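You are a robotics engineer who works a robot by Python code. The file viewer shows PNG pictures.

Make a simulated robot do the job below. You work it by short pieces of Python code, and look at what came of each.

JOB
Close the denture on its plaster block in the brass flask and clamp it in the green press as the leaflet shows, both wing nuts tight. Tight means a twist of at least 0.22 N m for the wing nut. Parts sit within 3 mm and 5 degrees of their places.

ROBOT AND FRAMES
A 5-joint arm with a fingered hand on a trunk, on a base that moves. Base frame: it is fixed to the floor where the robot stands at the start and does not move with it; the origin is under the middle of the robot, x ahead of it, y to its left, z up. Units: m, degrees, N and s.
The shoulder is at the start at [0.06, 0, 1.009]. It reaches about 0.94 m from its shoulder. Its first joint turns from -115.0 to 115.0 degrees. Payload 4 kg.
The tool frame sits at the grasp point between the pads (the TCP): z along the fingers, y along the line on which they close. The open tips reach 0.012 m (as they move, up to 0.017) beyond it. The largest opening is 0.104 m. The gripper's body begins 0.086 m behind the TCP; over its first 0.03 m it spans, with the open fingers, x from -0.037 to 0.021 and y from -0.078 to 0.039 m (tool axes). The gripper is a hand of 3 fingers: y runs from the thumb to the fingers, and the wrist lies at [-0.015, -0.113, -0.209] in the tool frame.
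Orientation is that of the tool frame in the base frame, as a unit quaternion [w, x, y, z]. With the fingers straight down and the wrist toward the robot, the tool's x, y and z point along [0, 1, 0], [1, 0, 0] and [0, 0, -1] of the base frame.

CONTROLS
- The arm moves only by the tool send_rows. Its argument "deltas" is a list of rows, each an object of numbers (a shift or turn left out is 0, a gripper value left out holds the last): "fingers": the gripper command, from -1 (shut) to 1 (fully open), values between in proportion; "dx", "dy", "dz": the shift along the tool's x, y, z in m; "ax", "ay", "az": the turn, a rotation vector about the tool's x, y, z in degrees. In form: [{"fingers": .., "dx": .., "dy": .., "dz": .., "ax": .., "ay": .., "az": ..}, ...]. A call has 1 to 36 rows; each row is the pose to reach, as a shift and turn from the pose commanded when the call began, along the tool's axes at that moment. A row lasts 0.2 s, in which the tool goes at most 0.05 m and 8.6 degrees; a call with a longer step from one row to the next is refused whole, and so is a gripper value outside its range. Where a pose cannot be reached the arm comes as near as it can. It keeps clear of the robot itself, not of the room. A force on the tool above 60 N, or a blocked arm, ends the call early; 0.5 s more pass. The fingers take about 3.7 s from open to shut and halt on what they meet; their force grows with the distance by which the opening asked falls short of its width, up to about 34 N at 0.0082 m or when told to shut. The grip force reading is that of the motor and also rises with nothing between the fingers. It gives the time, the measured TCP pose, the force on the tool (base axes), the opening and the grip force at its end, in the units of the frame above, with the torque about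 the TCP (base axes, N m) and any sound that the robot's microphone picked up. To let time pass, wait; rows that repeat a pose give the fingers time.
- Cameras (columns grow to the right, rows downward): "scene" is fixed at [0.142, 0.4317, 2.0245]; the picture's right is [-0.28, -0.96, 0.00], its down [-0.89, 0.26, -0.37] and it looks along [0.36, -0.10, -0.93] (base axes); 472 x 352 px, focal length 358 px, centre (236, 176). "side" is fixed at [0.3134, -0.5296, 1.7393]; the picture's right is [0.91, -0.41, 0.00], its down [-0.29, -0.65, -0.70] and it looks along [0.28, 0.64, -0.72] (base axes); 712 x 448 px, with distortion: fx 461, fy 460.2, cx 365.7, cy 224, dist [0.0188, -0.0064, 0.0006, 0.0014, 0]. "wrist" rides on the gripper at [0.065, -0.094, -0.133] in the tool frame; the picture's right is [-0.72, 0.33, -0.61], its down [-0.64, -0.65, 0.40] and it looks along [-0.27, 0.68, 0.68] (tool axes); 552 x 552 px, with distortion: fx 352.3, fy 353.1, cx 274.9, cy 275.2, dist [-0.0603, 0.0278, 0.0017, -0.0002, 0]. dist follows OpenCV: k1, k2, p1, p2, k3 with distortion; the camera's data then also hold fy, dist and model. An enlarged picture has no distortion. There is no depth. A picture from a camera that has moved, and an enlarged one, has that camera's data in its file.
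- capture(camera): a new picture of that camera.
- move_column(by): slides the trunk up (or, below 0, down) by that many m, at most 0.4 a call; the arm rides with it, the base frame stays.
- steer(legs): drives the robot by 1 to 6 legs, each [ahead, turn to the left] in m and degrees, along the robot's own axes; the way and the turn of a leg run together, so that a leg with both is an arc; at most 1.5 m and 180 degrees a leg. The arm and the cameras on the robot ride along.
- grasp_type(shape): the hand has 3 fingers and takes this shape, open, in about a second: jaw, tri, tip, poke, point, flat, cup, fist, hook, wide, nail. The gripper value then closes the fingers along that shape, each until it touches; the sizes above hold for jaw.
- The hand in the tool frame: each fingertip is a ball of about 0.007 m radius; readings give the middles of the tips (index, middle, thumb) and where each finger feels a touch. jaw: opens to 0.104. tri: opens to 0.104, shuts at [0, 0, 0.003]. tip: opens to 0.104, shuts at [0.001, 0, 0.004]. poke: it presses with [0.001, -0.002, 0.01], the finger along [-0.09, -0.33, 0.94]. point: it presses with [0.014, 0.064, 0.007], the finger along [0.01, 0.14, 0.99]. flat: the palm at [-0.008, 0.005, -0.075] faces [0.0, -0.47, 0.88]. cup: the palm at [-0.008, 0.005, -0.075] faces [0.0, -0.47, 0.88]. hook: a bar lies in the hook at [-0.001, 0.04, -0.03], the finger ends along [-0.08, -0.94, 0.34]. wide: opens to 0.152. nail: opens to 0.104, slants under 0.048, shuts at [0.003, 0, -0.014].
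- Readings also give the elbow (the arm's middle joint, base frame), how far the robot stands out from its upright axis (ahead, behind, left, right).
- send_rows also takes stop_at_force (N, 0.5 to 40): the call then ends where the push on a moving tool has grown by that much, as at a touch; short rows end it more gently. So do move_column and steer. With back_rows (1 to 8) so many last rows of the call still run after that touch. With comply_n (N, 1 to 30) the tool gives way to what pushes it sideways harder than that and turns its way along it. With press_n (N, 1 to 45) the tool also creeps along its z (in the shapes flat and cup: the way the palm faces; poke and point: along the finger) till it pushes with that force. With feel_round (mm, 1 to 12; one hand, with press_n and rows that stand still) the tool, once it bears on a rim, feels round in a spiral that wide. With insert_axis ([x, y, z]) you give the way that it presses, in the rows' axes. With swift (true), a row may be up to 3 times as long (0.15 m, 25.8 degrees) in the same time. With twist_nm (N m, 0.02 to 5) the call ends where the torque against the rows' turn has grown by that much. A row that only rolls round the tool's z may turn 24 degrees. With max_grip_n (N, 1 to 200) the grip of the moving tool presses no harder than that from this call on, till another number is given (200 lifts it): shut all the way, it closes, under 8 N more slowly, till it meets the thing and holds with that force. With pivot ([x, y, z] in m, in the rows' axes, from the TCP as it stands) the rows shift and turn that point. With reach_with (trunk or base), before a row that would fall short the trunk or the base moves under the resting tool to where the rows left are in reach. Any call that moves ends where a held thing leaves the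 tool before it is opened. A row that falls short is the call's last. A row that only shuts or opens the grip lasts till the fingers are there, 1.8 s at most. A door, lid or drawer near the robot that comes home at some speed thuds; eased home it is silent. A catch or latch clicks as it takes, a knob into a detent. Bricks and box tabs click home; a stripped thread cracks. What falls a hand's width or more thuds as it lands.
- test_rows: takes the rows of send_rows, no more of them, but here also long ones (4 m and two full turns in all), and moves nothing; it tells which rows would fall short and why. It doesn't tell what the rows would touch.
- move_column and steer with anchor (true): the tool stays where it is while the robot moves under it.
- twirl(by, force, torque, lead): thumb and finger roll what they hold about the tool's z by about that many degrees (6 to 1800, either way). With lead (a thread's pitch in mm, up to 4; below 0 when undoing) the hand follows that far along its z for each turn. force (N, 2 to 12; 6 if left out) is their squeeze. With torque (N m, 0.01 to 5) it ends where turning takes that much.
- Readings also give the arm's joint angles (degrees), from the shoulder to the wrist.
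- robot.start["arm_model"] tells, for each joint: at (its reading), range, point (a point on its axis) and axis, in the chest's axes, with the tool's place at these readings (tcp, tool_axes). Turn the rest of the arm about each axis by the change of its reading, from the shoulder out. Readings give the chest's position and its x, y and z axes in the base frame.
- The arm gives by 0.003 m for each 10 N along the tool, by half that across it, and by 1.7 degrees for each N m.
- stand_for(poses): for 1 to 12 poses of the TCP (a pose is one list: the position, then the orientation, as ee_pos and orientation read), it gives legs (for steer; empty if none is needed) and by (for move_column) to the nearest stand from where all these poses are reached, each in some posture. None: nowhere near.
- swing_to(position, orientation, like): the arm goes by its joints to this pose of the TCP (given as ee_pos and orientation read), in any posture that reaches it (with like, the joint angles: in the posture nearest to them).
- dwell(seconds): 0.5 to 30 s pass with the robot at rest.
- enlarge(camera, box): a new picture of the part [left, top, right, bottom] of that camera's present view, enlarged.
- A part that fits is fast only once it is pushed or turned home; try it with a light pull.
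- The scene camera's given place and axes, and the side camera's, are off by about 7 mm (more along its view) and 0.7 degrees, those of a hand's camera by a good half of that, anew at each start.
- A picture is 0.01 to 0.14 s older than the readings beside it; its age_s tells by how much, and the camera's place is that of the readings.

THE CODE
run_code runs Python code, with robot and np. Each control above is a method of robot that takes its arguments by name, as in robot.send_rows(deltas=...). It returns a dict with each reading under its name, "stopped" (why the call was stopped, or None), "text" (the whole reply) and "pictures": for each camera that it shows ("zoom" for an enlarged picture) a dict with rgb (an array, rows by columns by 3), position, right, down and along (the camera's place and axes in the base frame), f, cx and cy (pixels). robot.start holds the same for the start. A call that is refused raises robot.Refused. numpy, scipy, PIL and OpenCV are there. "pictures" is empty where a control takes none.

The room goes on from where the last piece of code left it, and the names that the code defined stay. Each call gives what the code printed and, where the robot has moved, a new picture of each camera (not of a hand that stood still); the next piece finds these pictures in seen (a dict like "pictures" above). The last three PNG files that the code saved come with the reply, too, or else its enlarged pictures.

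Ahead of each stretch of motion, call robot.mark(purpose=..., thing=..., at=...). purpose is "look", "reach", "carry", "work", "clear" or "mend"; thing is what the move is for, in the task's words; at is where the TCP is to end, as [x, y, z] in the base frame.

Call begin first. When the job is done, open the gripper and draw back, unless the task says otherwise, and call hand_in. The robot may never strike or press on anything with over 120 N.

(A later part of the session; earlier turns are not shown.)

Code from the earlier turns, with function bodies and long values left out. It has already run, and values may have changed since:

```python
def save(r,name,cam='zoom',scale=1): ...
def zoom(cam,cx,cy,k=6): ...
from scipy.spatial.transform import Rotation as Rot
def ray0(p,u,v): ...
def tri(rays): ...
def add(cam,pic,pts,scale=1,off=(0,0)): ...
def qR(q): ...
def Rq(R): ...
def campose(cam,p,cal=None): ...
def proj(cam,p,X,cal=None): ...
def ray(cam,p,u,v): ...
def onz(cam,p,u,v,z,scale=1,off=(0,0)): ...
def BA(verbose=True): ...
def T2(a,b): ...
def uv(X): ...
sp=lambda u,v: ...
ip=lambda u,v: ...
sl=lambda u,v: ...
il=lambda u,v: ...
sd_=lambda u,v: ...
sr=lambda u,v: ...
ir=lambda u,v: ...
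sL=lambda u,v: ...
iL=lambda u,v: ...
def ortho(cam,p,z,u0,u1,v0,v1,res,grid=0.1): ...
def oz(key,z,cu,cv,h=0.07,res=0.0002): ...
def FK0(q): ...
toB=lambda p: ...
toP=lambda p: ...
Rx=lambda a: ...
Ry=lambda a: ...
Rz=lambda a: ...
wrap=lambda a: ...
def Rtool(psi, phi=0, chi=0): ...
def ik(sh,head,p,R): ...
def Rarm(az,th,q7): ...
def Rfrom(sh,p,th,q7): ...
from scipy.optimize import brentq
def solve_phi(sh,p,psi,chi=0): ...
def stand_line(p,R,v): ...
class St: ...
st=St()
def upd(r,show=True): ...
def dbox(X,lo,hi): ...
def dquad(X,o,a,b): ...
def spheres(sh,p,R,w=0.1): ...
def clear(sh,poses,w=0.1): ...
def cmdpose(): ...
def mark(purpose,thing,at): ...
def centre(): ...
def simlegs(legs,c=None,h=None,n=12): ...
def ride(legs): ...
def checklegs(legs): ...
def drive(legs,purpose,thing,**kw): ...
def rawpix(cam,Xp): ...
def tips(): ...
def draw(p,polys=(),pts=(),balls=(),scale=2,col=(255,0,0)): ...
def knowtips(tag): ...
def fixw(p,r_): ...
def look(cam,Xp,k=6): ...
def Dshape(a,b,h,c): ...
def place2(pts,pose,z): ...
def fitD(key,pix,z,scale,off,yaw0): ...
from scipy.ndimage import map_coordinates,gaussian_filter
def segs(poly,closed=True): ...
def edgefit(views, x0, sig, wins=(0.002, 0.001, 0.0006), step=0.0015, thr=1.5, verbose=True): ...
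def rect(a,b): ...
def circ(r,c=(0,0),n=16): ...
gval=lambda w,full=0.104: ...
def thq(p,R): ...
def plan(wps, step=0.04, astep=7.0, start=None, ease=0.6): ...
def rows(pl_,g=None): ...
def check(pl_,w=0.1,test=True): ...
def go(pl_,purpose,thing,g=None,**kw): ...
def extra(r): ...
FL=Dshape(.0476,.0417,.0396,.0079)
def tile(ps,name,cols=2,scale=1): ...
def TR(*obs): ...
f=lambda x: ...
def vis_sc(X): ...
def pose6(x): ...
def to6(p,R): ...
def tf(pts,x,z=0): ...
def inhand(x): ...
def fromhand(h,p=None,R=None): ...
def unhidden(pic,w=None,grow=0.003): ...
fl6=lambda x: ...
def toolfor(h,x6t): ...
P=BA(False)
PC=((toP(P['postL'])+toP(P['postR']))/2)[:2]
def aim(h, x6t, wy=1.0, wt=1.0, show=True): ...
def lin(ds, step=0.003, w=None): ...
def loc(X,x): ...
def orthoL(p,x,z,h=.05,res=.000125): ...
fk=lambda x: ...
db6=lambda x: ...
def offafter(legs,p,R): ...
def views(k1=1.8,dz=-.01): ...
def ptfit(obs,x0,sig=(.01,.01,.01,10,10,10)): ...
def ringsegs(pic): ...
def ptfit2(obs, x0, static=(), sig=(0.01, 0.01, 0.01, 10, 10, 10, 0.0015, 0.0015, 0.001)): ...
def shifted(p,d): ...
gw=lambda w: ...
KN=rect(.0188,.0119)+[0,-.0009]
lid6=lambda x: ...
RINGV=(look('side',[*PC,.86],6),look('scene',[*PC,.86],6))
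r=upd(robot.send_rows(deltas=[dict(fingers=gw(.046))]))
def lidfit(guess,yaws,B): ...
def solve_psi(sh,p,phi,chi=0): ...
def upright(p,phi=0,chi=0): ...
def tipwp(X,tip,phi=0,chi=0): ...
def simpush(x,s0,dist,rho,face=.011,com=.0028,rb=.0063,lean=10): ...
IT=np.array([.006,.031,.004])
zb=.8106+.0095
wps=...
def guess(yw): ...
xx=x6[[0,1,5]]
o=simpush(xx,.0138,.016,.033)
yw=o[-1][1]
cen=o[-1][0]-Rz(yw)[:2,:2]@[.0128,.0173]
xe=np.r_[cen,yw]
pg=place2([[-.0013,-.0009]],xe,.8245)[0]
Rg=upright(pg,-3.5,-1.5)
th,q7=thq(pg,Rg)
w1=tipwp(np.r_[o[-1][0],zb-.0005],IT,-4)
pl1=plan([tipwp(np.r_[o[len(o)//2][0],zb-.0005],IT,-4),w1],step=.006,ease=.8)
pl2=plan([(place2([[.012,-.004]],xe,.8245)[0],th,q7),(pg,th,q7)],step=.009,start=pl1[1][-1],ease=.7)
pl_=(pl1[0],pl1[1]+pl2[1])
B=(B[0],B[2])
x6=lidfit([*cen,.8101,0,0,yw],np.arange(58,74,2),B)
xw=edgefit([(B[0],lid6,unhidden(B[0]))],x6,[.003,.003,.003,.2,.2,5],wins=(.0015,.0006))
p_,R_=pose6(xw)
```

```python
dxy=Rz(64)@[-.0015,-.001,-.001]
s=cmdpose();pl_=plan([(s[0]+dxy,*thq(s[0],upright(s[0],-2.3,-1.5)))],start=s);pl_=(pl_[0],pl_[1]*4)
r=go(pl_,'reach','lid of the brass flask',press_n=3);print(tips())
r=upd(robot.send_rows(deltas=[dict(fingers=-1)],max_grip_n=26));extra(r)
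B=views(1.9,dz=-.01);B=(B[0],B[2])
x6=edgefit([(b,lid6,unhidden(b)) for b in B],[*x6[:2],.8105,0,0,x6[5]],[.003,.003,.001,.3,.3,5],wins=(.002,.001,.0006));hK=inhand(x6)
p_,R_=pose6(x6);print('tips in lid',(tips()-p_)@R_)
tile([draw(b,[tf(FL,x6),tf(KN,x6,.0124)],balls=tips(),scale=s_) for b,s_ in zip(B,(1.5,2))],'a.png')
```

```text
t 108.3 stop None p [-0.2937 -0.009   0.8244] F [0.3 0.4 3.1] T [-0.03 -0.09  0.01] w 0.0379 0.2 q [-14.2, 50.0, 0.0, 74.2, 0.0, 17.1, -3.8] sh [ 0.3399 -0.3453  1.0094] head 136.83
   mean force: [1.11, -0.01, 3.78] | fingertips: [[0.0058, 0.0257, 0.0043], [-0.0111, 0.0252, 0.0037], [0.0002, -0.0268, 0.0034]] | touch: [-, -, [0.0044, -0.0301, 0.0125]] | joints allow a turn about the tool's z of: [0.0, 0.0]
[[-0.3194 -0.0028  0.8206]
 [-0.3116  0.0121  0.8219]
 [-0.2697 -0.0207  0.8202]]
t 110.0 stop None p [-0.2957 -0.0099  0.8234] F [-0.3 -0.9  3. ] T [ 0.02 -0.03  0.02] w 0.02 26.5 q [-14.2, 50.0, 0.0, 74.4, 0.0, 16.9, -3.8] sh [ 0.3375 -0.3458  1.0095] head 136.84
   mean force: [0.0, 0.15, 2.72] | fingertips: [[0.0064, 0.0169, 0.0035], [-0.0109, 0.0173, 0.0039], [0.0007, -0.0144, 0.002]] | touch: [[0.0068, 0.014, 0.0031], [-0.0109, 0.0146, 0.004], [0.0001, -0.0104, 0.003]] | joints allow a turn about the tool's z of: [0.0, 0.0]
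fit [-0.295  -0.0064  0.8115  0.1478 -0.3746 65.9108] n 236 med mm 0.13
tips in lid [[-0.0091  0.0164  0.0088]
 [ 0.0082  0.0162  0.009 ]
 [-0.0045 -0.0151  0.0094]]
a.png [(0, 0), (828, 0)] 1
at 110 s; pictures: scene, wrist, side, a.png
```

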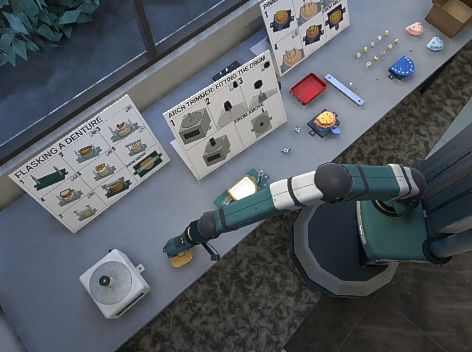

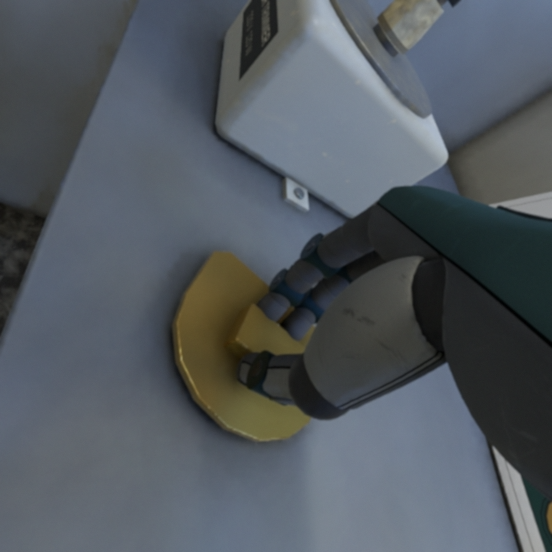

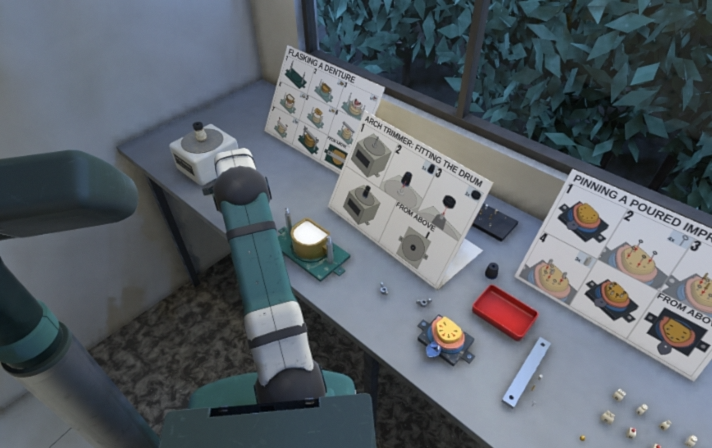

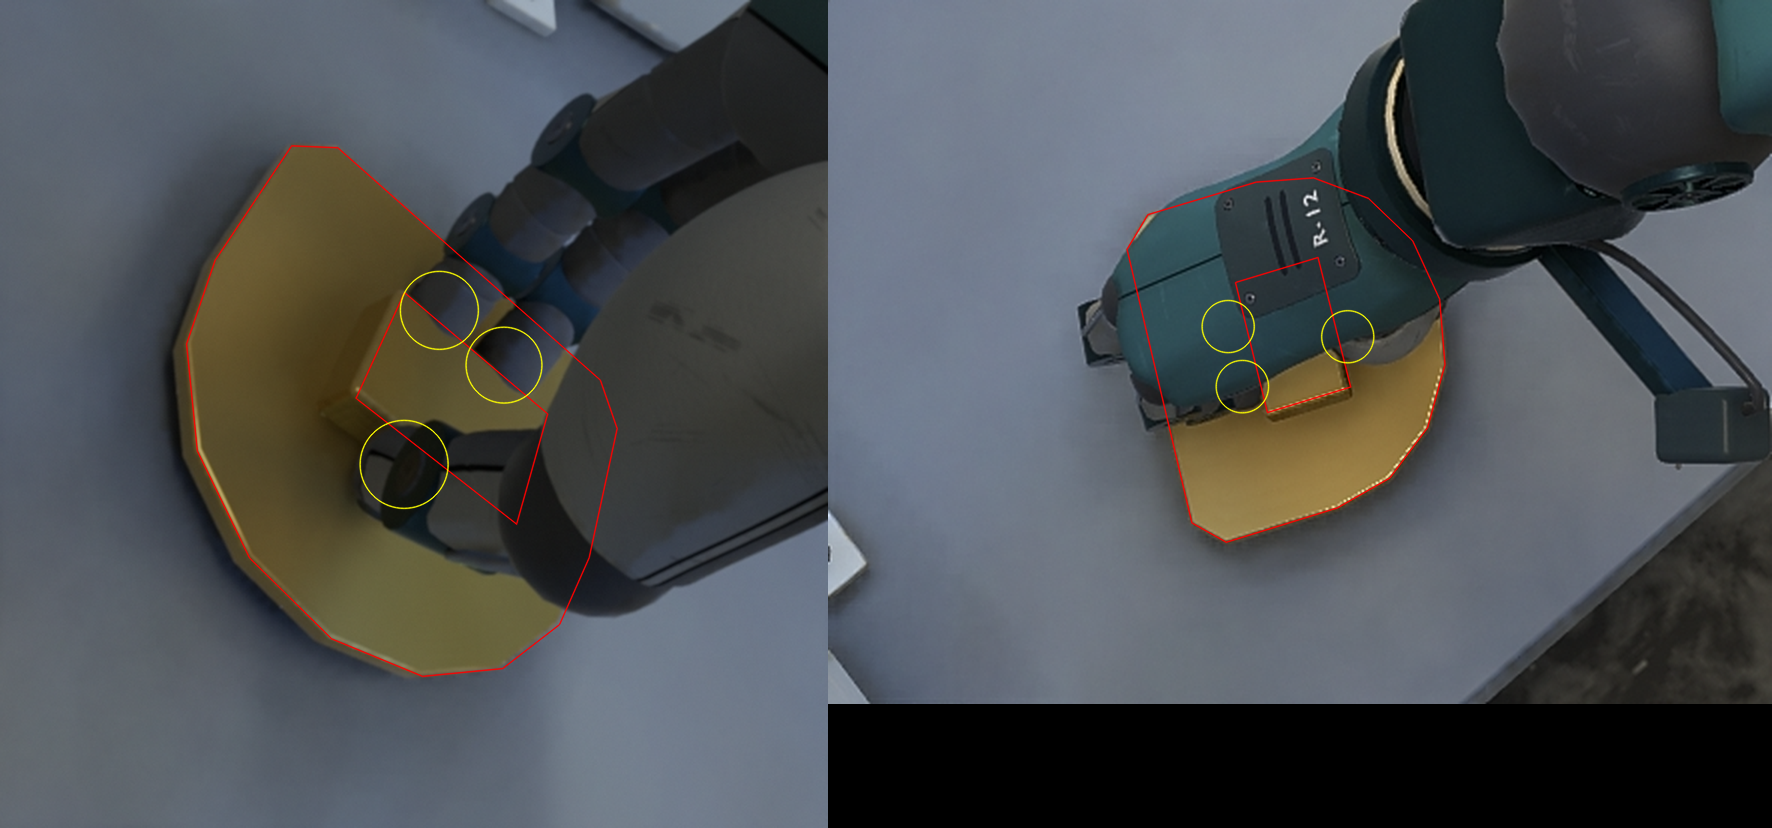

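```python
xw=edgefit([(B[0],lid6,unhidden(B[0]))],x6,[.003,.003,.003,1,1,5],wins=(.001,.0006));hK=inhand(xw);p_,R_=pose6(xw);print('tips in lid',(tips()-p_)@R_)
r=go(lin([[0,0,.004],[0,0,.024]],.006),'carry','lid of the brass flask')
B=views(1.9,dz=-.01);B=(B[0],B[2]);print(fromhand(hK))
x6=edgefit([(b,lid6,unhidden(b)) for b in B],fromhand(hK),[.003,.003,.003,5,5,5],wins=(.003,.0015,.0006))
p_,R_=pose6(x6);print('tips in lid',(tips()-p_)@R_)
tile([draw(b,[tf(FL,x6),tf(KN,x6,.0124)],balls=tips(),scale=s_) for b,s_ in zip(B,(1.5,2))],'a.png')
```

```text
fit [-0.295  -0.0066  0.8115 -0.135  -0.4527 65.6432] n 121 med mm 0.07
tips in lid [[-0.0091  0.0163  0.0088]
 [ 0.0082  0.0162  0.0092]
 [-0.0043 -0.0152  0.0094]]
t 111.5 stop None p [-0.2935 -0.0098  0.8461] F [-0.2  0.2 -6. ] T [-0.04  0.02  0.02] w 0.0191 26.3 q [-14.2, 47.9, 0.0, 74.2, 0.0, 19.2, -3.7] sh [ 0.3391 -0.3454  1.0092] head 136.83
   fingertips: [[0.0064, 0.0169, 0.0035], [-0.0109, 0.0173, 0.0039], [0.0002, -0.0162, 0.0019]] | touch: [[0.0058, 0.0131, 0.0032], [-0.0107, 0.0143, 0.0041], [-0.0004, -0.0104, 0.0024]] | joints allow a turn about the tool's z of: [0.0, 0.0]
[-0.2928 -0.0065  0.8341 -0.3361 -0.6112 65.6407]
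fit [-0.2945 -0.0063  0.8315 -0.577  -0.1258 65.4461] n 196 med mm 0.22
tips in lid [[-0.0087  0.0148  0.0113]
 [ 0.0086  0.0148  0.0118]
 [-0.0034 -0.0185  0.0121]]
a.png [(0, 0), (828, 0)] 1
at 111 s; pictures: scene, wrist, side, a.png
```

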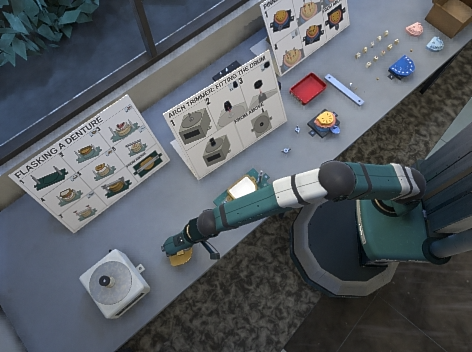

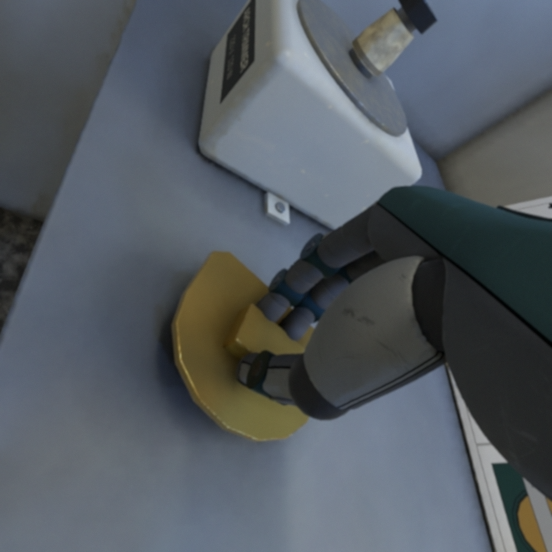

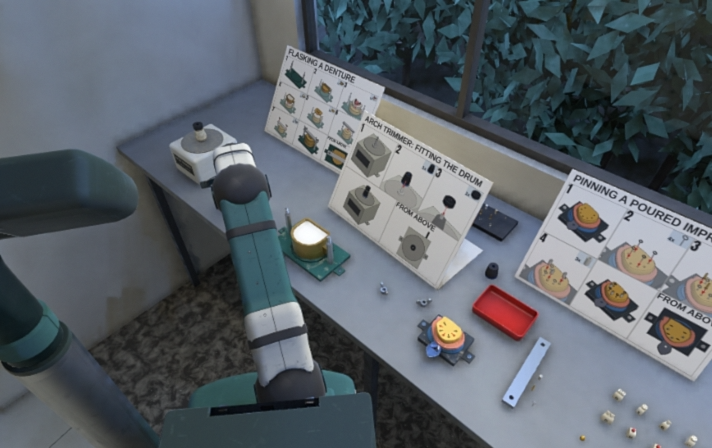

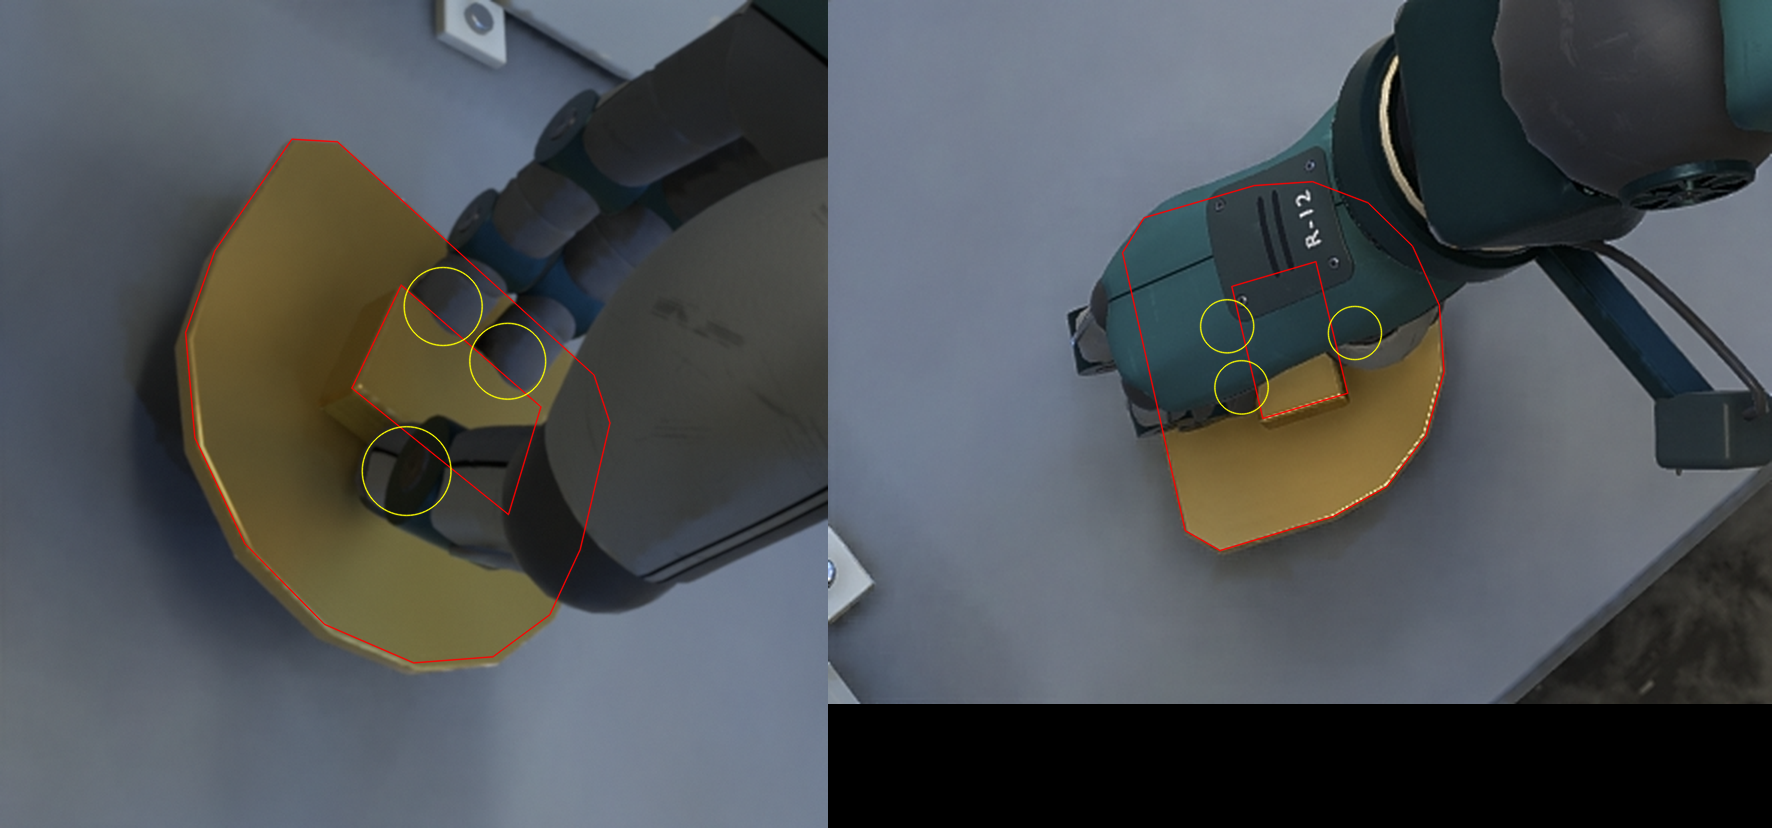

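```python
def wfit(h,fn,k=1.9,wins=(.0012,.0006)):
    b=look('wrist',st.p+[0,0,-.01],k);x=edgefit([(b,fn,unhidden(b))],fromhand(h),[.002,.002,.002,3,3,3],wins=wins);h2=inhand(x)
    print('moved in hand mm',((h2[0]-h[0])*1000).round(1),'deg',Rot.from_matrix(h2[1]@h[1].T).as_rotvec(degrees=True).round(1));return x,h2,b
x6,hK,_=wfit(hK,lid6)
s=cmdpose();th,q7=thq(*s)
pl_=plan([(s[0]+[.02,0,.06],th,q7),([-.16,0,.965],th,q7),([.10,.02,.968],th,q7),([.31,.055,.968],th,q7)],step=.04,ease=.35)
if check(pl_,.03): go(pl_,'carry','lid of the brass flask')
x6,hK,_=wfit(hK,lid6)
mark('carry','lid of the brass flask',[*PC,.886])
r=upd(robot.steer(legs=[[0,54]],anchor=True));extra(r)
x6,hK,b=wfit(hK,lid6);print(ik(st.sh,st.head,*cmdpose())['off'])
```

```text
fit [-0.2929 -0.0068  0.8333 -1.6687 -0.107  66.2067] n 131 med mm 0.08
moved in hand mm [ 0.4 -0.1  0.8] deg [ 0.1  1.4 -0.5]
19 rows ok True qmin [-14. -12.  74.  16.  -4.] qmax [ 44.  47. 137.  25.  -4.] {'postL': (0.043, 'thumb'), 'postR': (0.044, 'thumb')}
every row is in reach
t 115.9 stop None p [0.3087 0.0525 0.9665] F [-0.4  0.1 -6.3] T [-0.04  0.03 -0.04] w 0.0191 26.3 q [44.4, -11.2, 0.0, 136.7, 0.0, 15.9, -3.7] sh [ 0.3385 -0.3464  1.0082] head 136.83
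   fingertips: [[0.0064, 0.0169, 0.0035], [-0.0109, 0.0173, 0.0039], [0.0002, -0.0162, 0.0019]] | touch: [[0.0058, 0.0135, 0.0034], [-0.0108, 0.014, 0.0034], [0.0008, -0.0111, 0.0019]] | joints allow a turn about the tool's z of: [0.0, 0.0]
fit [ 0.3115  0.0541  0.9533 -0.51    1.1373  8.0992] n 121 med mm 0.08
moved in hand mm [0.  0.6 0.4] deg [-0.5 -0.2 -0.6]
t 118.5 stop None p [0.3064 0.0536 0.9674] F [ 0.1  0.  -6. ] T [-0.03  0.01 -0.01] w 0.0191 26.2 q [57.4, -9.5, 0.0, 135.1, 0.0, 15.7, -4.5] sh [ 0.3311 -0.3557  1.0089] head 149.14
   fingertips: [[0.0064, 0.0169, 0.0035], [-0.0109, 0.0173, 0.0039], [0.0002, -0.0162, 0.0019]] | touch: [[0.0055, 0.013, 0.0035], [-0.011, 0.0142, 0.0046], [-0.0004, -0.0116, 0.0018]] | cut short: leg 1
fit [ 0.3092  0.0551  0.9543 -0.5103  0.8002  8.2054] n 129 med mm 0.07
moved in hand mm [ 0.1 -0.1 -0.1] deg [ 0.2  0.1 -0.2]
0.01998581172175422
at 118 s; pictures: scene, wrist, side, 617_zoom.png, 633_zoom.png, 636_zoom.png
```

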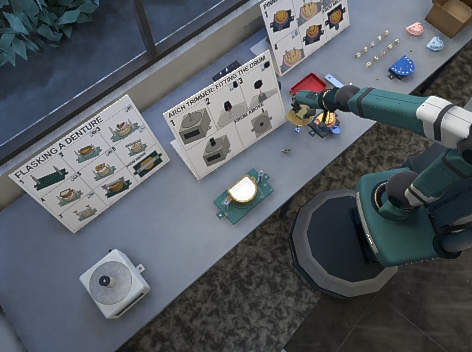

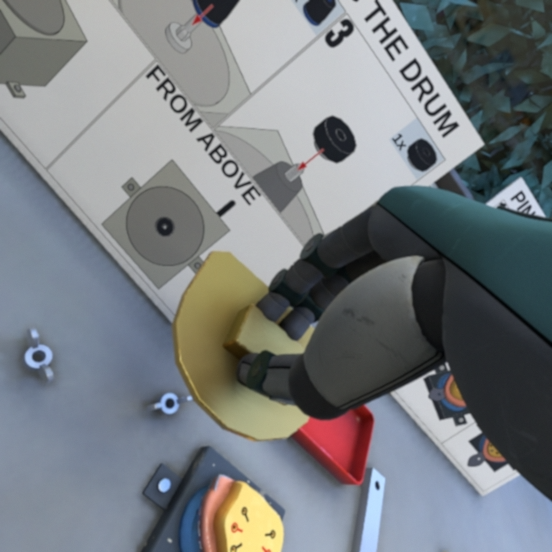

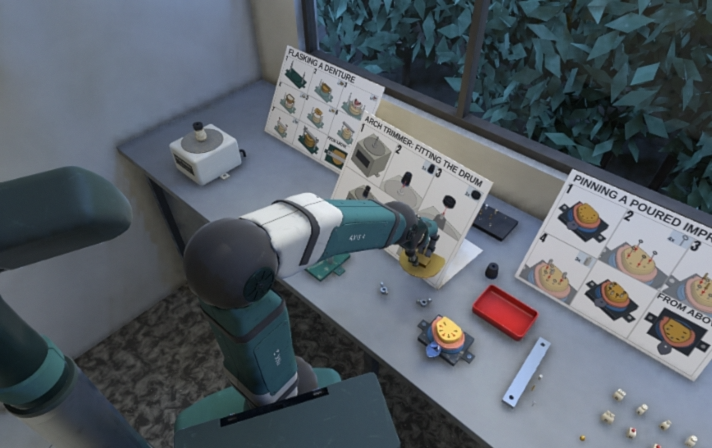

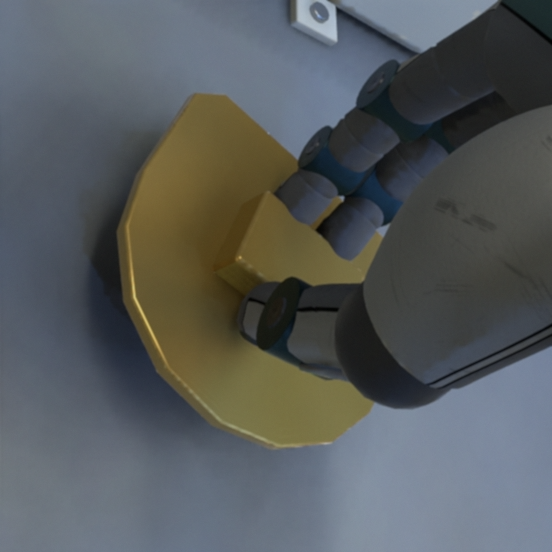

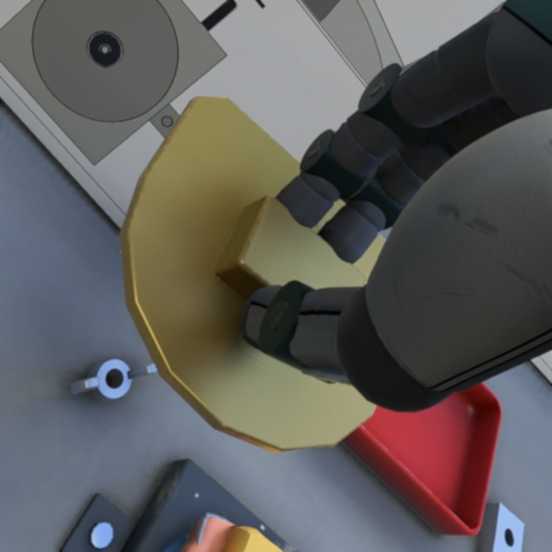

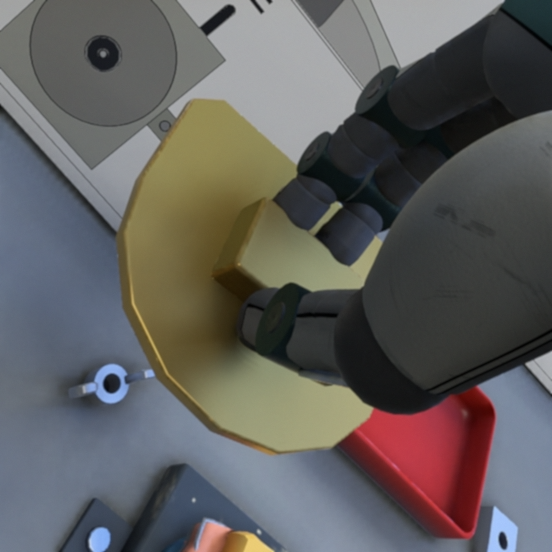

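```python
NUTW=[look('wrist',toP(P['nut1']),6),look('wrist',toP(P['nut2']),6)]
XG=edgefit([(b,fl6) for b in RINGV],[-.003,.002,.8693,0,0,0],[.003,.003,.003,1,1,3],wins=(.0008,.0005))
TK=np.array([XG[0],XG[1],XG[2]+.0042,0,0,XG[5]]);pt_,Rt=toolfor(hK,TK)
t1=191-st.head;L=brentq(lambda L:offafter([[0,t1],[L,-11]],pt_,Rt),0.1,0.6);print(L)
drive([[0,t1],[L,-11]],'carry','lid of the brass flask')
x6,hK,b=wfit(hK,lid6)
w=aim(hK,TK+[0,0,.014,0,0,0],wy=1.5)
RINGV=(look('side',[*PC,.86],6),look('scene',[*PC,.86],6))
XG=edgefit([(b,fl6,unhidden(b)) for b in RINGV],XG,[.003,.003,.003,1,1,3],wins=(.0008,.0005))
tile([draw(b,[tf(FL,XG)],scale=1.5) for b in RINGV]+[draw(b,pts=[toP(P['nut1']),toP(P['nut2'])],scale=1.5) for b in NUTW],'a.png')
```

```text
fit [-0.0038  0.0009  0.8699  0.1359  0.4058 -0.3178] n 375 med mm 0.14
0.37817136057181433
end sh [-0.0532 -0.4226  1.0089] head 180.0 tcp [-0.2844 -0.084   0.9674] arm {'postR': (0.045, 'fing')} max v -0.386 leg 0.331 wall 0.857
t 123.1 stop None p [-0.2858 -0.0906  0.966 ] F [ 0.1  0.5 -5.7] T [-0.05 -0.01 -0.03] w 0.0192 25.6 q [57.4, -9.4, 0.0, 135.2, 0.0, 15.6, -4.5] sh [-0.0512 -0.4264  1.0087] head 180.62
time: 123.1
fit [-0.2846 -0.0897  0.9542 -2.6326  0.7684 38.8416] n 115 med mm 0.09
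moved in hand mm [ 1.3 -1.2 -1.4] deg [1.3 1.3 0.9]
aim [-0.0057  0.0006  0.8998] left over deg [0.07 0.52 0.18]
fit [-0.0038  0.0009  0.8699  0.2532  0.4358 -0.3315] n 386 med mm 0.15
a.png [(0, 0), (1068, 0), (0, 673), (828, 673)] 1
at 123 s; pictures: scene, wrist, side, a.png
```

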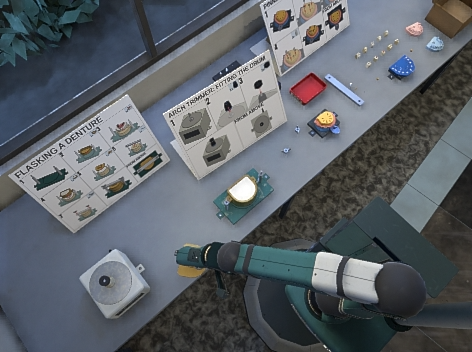

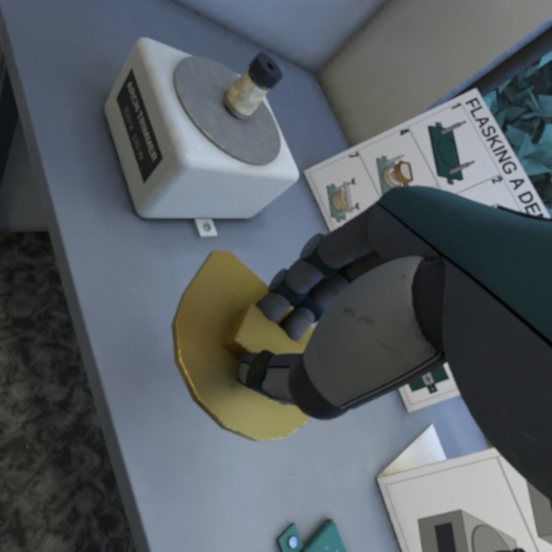

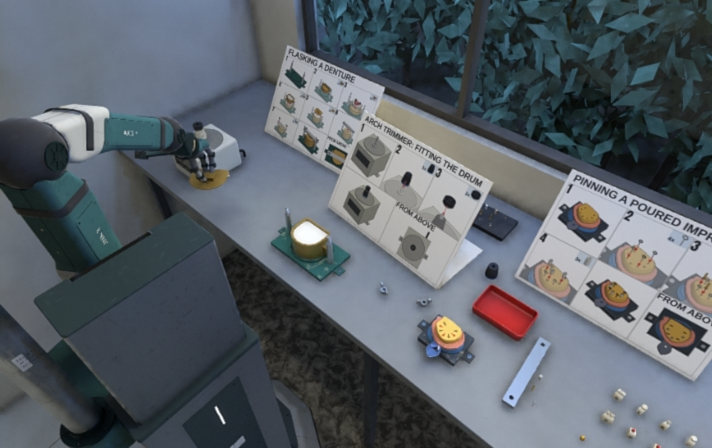

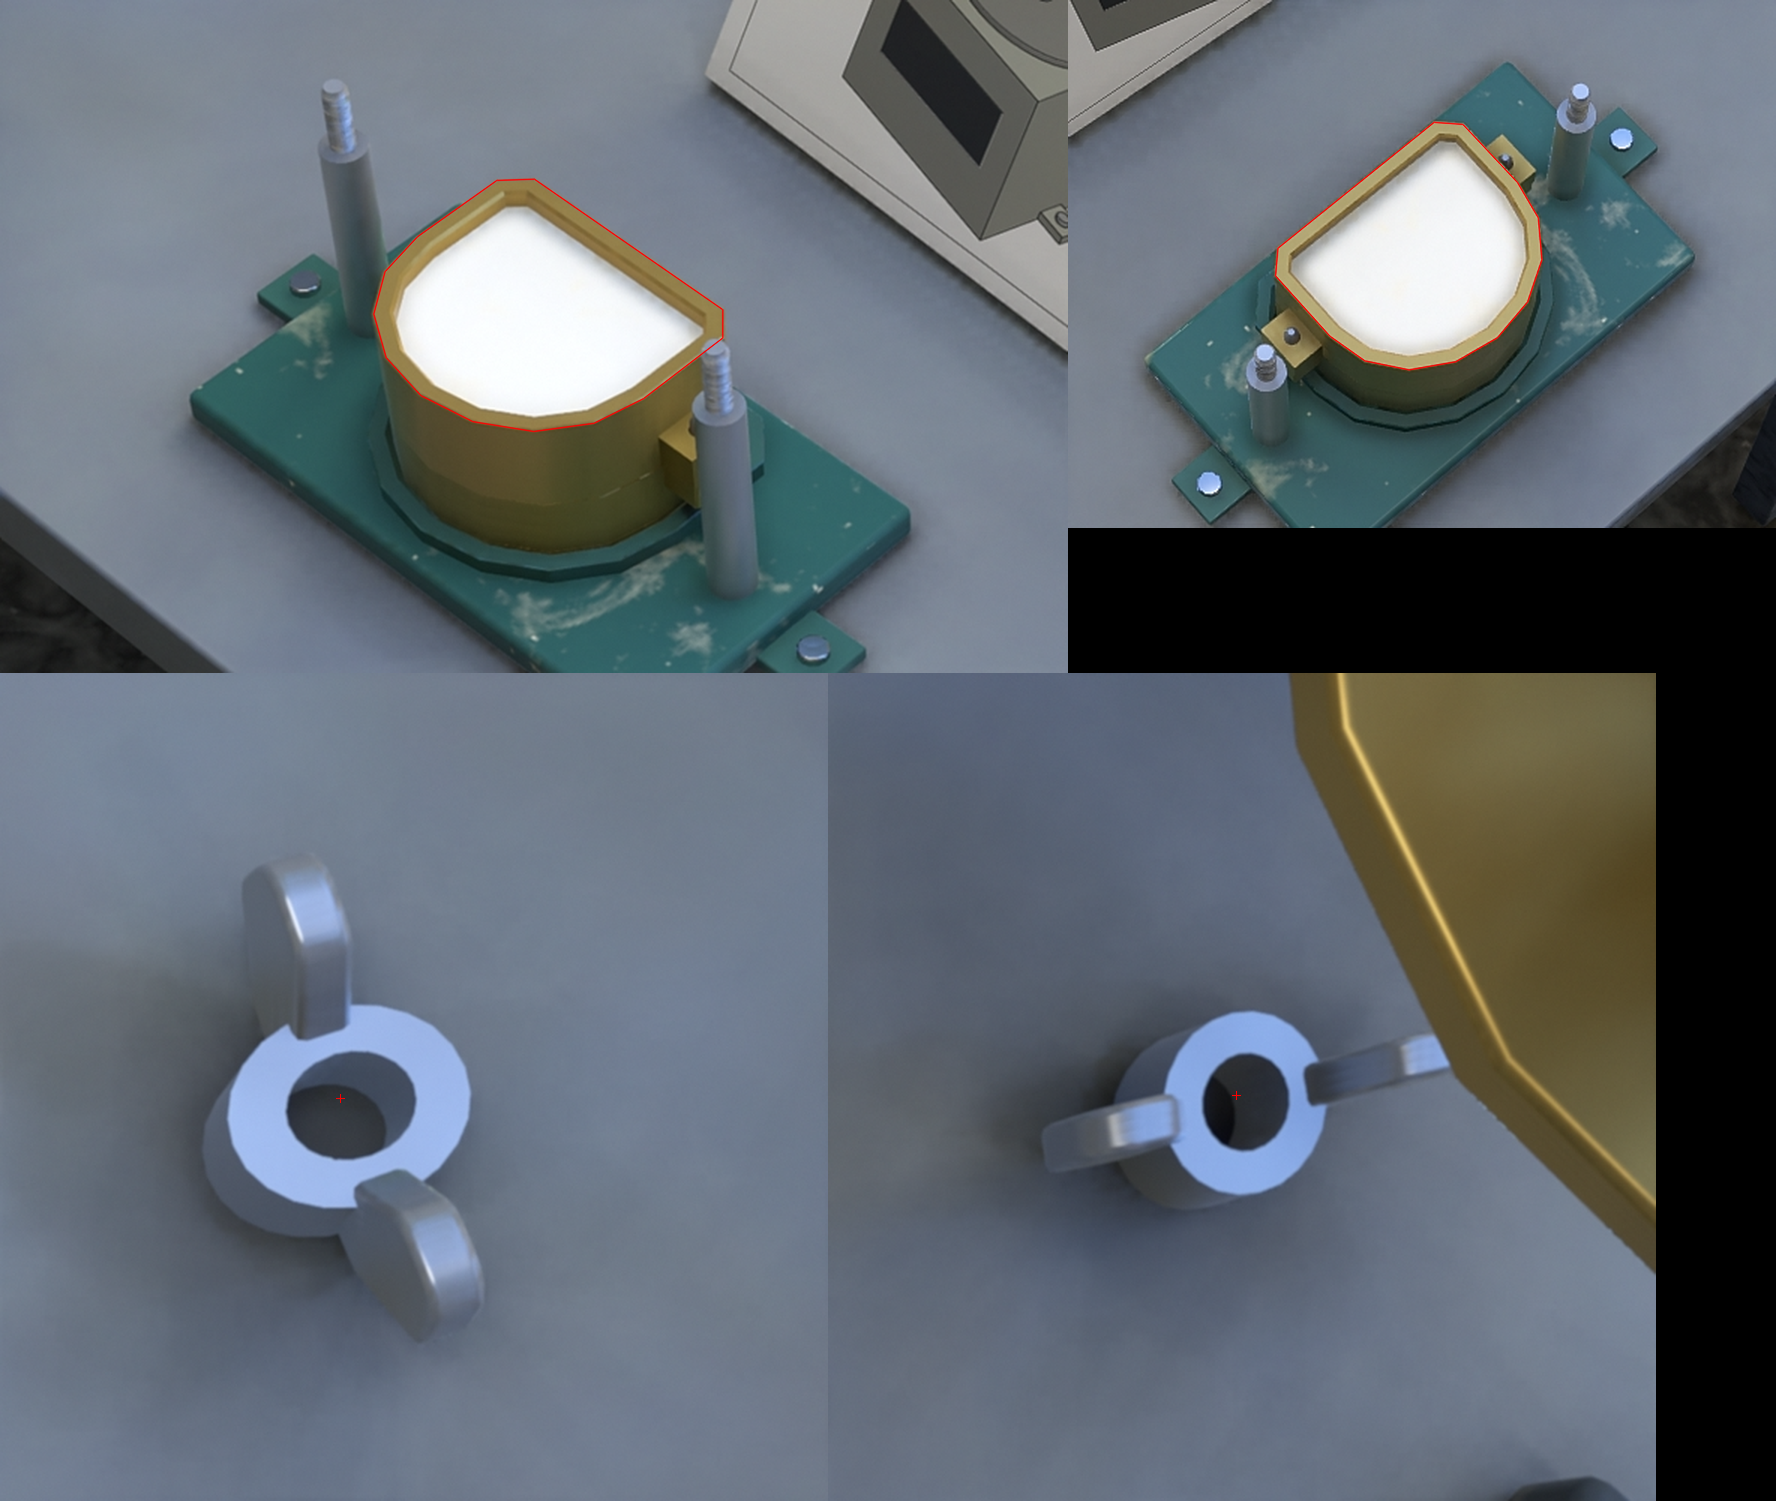

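```python
B=views(1.9,dz=-.01)
x6=edgefit([(b,lid6,unhidden(b)) for b in B],fromhand(hK),[.003,.003,.003,3,3,3],wins=(.0015,.0006));hK=inhand(x6)
w=aim(hK,TK+[0,0,.012,0,0,0],wy=1.5)
pl_=plan([([-.10,-.01,.962],w[1],w[2]),(w[0]+[-.006,0,.045],w[1],w[2]),w],step=.03,ease=.35)
if check(pl_,.03): go(pl_,'carry','lid of the brass flask')
B=views(1.8,dz=-.015);print(fromhand(hK),cmdpose()[0]-st.p)
x6=edgefit([(b,lid6,unhidden(b)) for b in B[1:]],fromhand(hK),[.003,.003,.003,3,3,3],wins=(.0015,.0006))
xw=edgefit([(b,lid6,unhidden(b)) for b in B[:1]],x6,[.003,.003,.003,3,3,3],wins=(.0015,.0006))
tile([draw(b,[tf(FL,x6),tf(KN,x6,.0124),tf(FL,XG)],scale=s_) for b,s_ in zip(B,(1.5,1.5,2))],'a.png')
```

```text
fit [-0.284  -0.0881  0.9535 -0.2709  0.0717 38.6604] n 337 med mm 0.16
aim [-0.007   0.0001  0.8985] left over deg [-0.13 -0.94 -0.3 ]
13 rows ok True qmin [ 59. -10. 134.   2.  -6.] qmax [ 98.   2. 137.  16.  -5.] {'postL': (0.036, 'fing')}
every row is in reach
t 126.0 stop None p [-0.0065 -0.0004  0.8982] F [ 0.1  0.3 -5.7] T [-0.02  0.04  0.02] w 0.0192 25.9 q [97.9, 1.5, 0.0, 137.4, 0.0, 2.0, -6.3] sh [-0.0498 -0.426   1.0083] head 180.59
   fingertips: [[0.0064, 0.0169, 0.0035], [-0.0109, 0.0173, 0.0039], [0.0002, -0.0162, 0.0019]] | touch: [[0.0058, 0.0134, 0.0034], [-0.0118, 0.0123, 0.004], [-0.0001, -0.0109, 0.0035]] | joints allow a turn about the tool's z of: [0.0, 0.0]
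[-0.0033  0.0004  0.8858 -0.01   -1.0067 -0.5028] [-0.0001  0.0005  0.0003]
fit [-0.0042  0.0004  0.8858  0.261  -0.148  -0.7616] n 268 med mm 0.15
fit [-0.0032  0.001   0.8851  0.3908 -0.9758 -0.7227] n 132 med mm 0.1
a.png [(0, 0), (828, 0), (0, 828)] 1
at 126 s; pictures: scene, wrist, side, a.png
```

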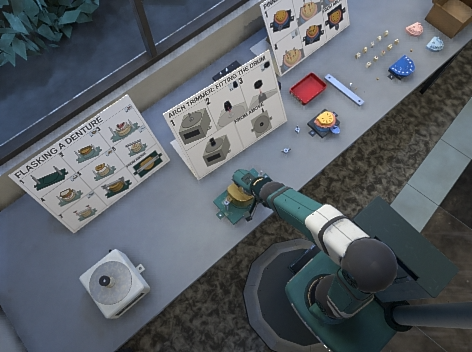

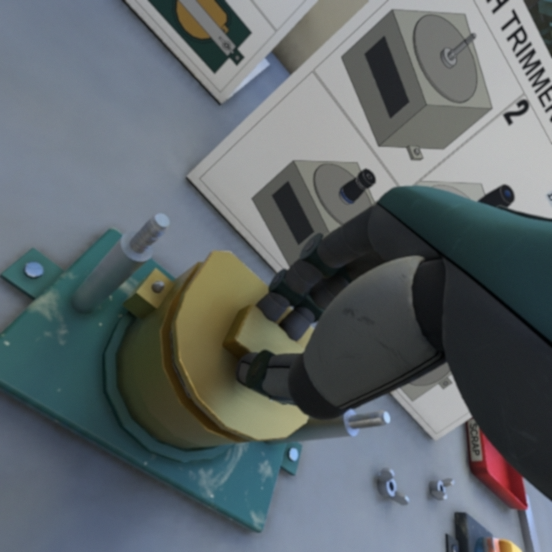

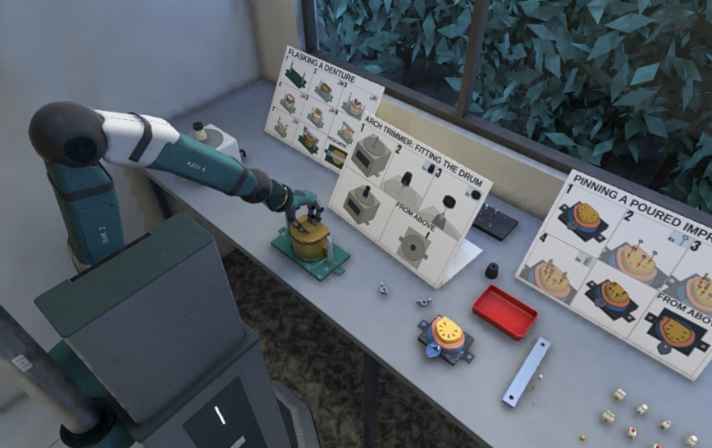

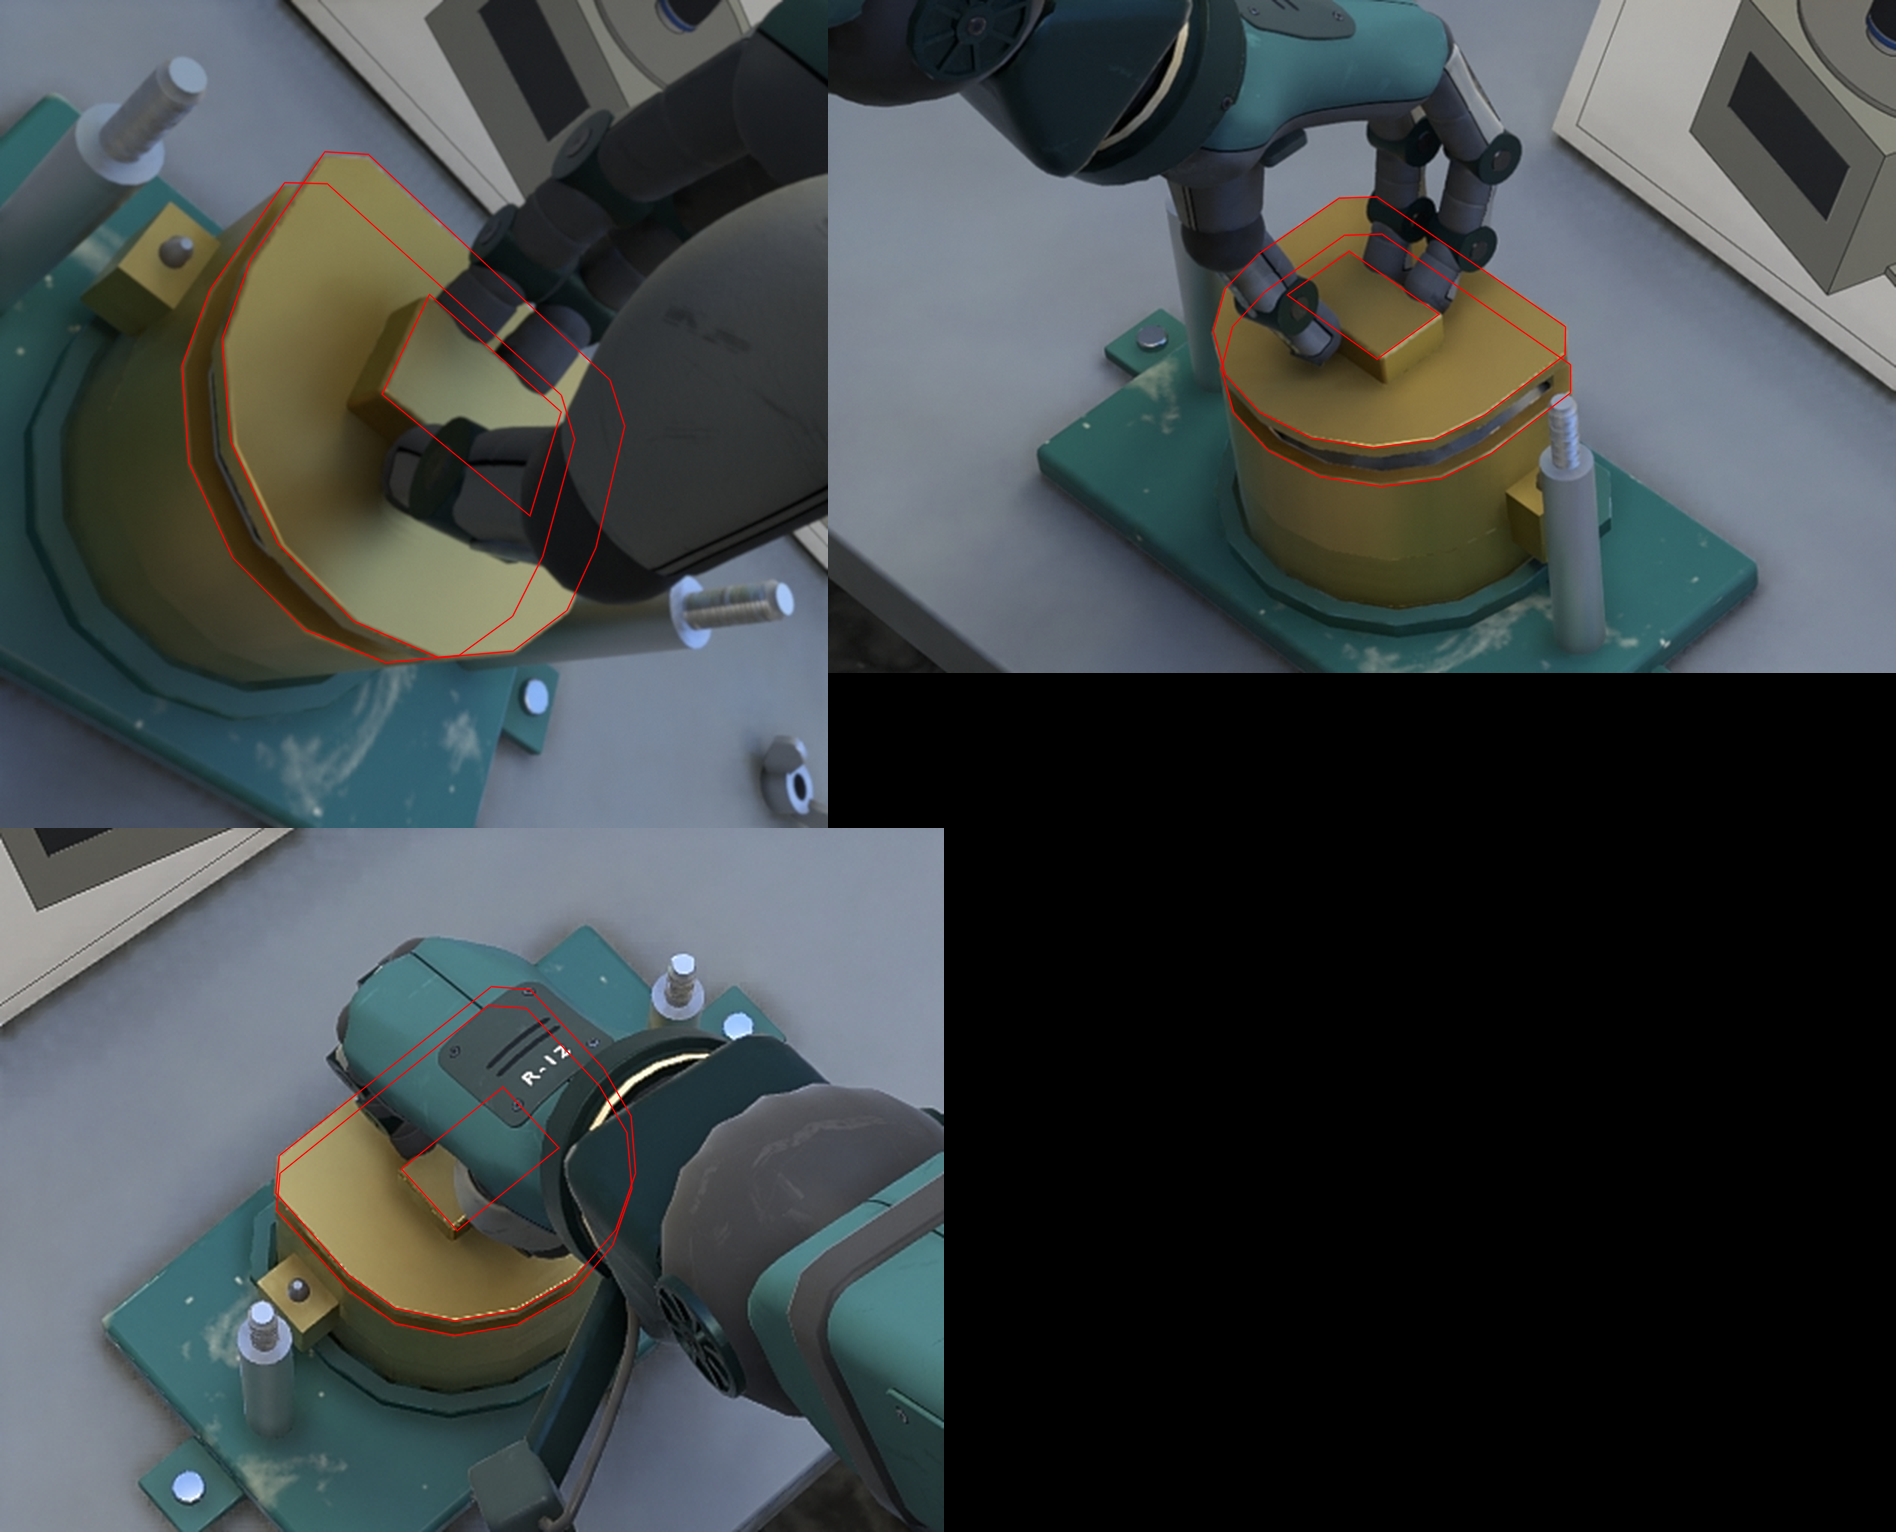

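```python
hK=inhand(x6)
r=go(lin([[.0002,.0004,-.002],[.0002,.0004,-.016]],.0025),'carry','lid of the brass flask',stop_at_force=9)
B=views(1.8,dz=-.015);print(fromhand(hK))
x6=edgefit([(b,lid6,unhidden(b)) for b in B[1:]],fromhand(hK),[.003,.003,.003,3,3,3],wins=(.001,.0006))
tile([draw(b,[tf(FL,x6),tf(KN,x6,.0124)],scale=s_) for b,s_ in zip(B[:2],(1.5,1.5,2))],'a.png')
```

```text
t 128.1 stop stopped in row 7: the force on the tool changed by as much as was asked; the commanded pose now lies on the row's line, as far along as the tool got p [-0.0059  0.0005  0.8868] F [-0.  -1.  -4.2] T [-0.02  0.05  0.01] w 0.0191 26.1 q [97.9, 3.4, 0.0, 137.7, 0.0, -0.1, -6.3] sh [-0.0493 -0.4264  1.0087] head 180.59
   fingertips: [[0.0064, 0.0169, 0.0035], [-0.0109, 0.0173, 0.0039], [0.0002, -0.0162, 0.0019]] | touch: [[0.0059, 0.0133, 0.0034], [-0.0105, 0.0129, 0.0042], [0.0006, -0.0111, 0.0027]] | joints allow a turn about the tool's z of: [0.0, 0.0] | stopped in row 7: the force on the tool changed by as much as was asked; the commanded pose now lies on the row's line, as far along as the tool got
[-0.0036  0.0013  0.8744  0.2985  0.0096 -0.7584]
fit [-0.0043  0.0018  0.8747  0.2523  0.2358 -0.7535] n 267 med mm 0.14
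a.png [(0, 0), (828, 0)] 1
at 128 s; pictures: scene, wrist, side, a.png
```

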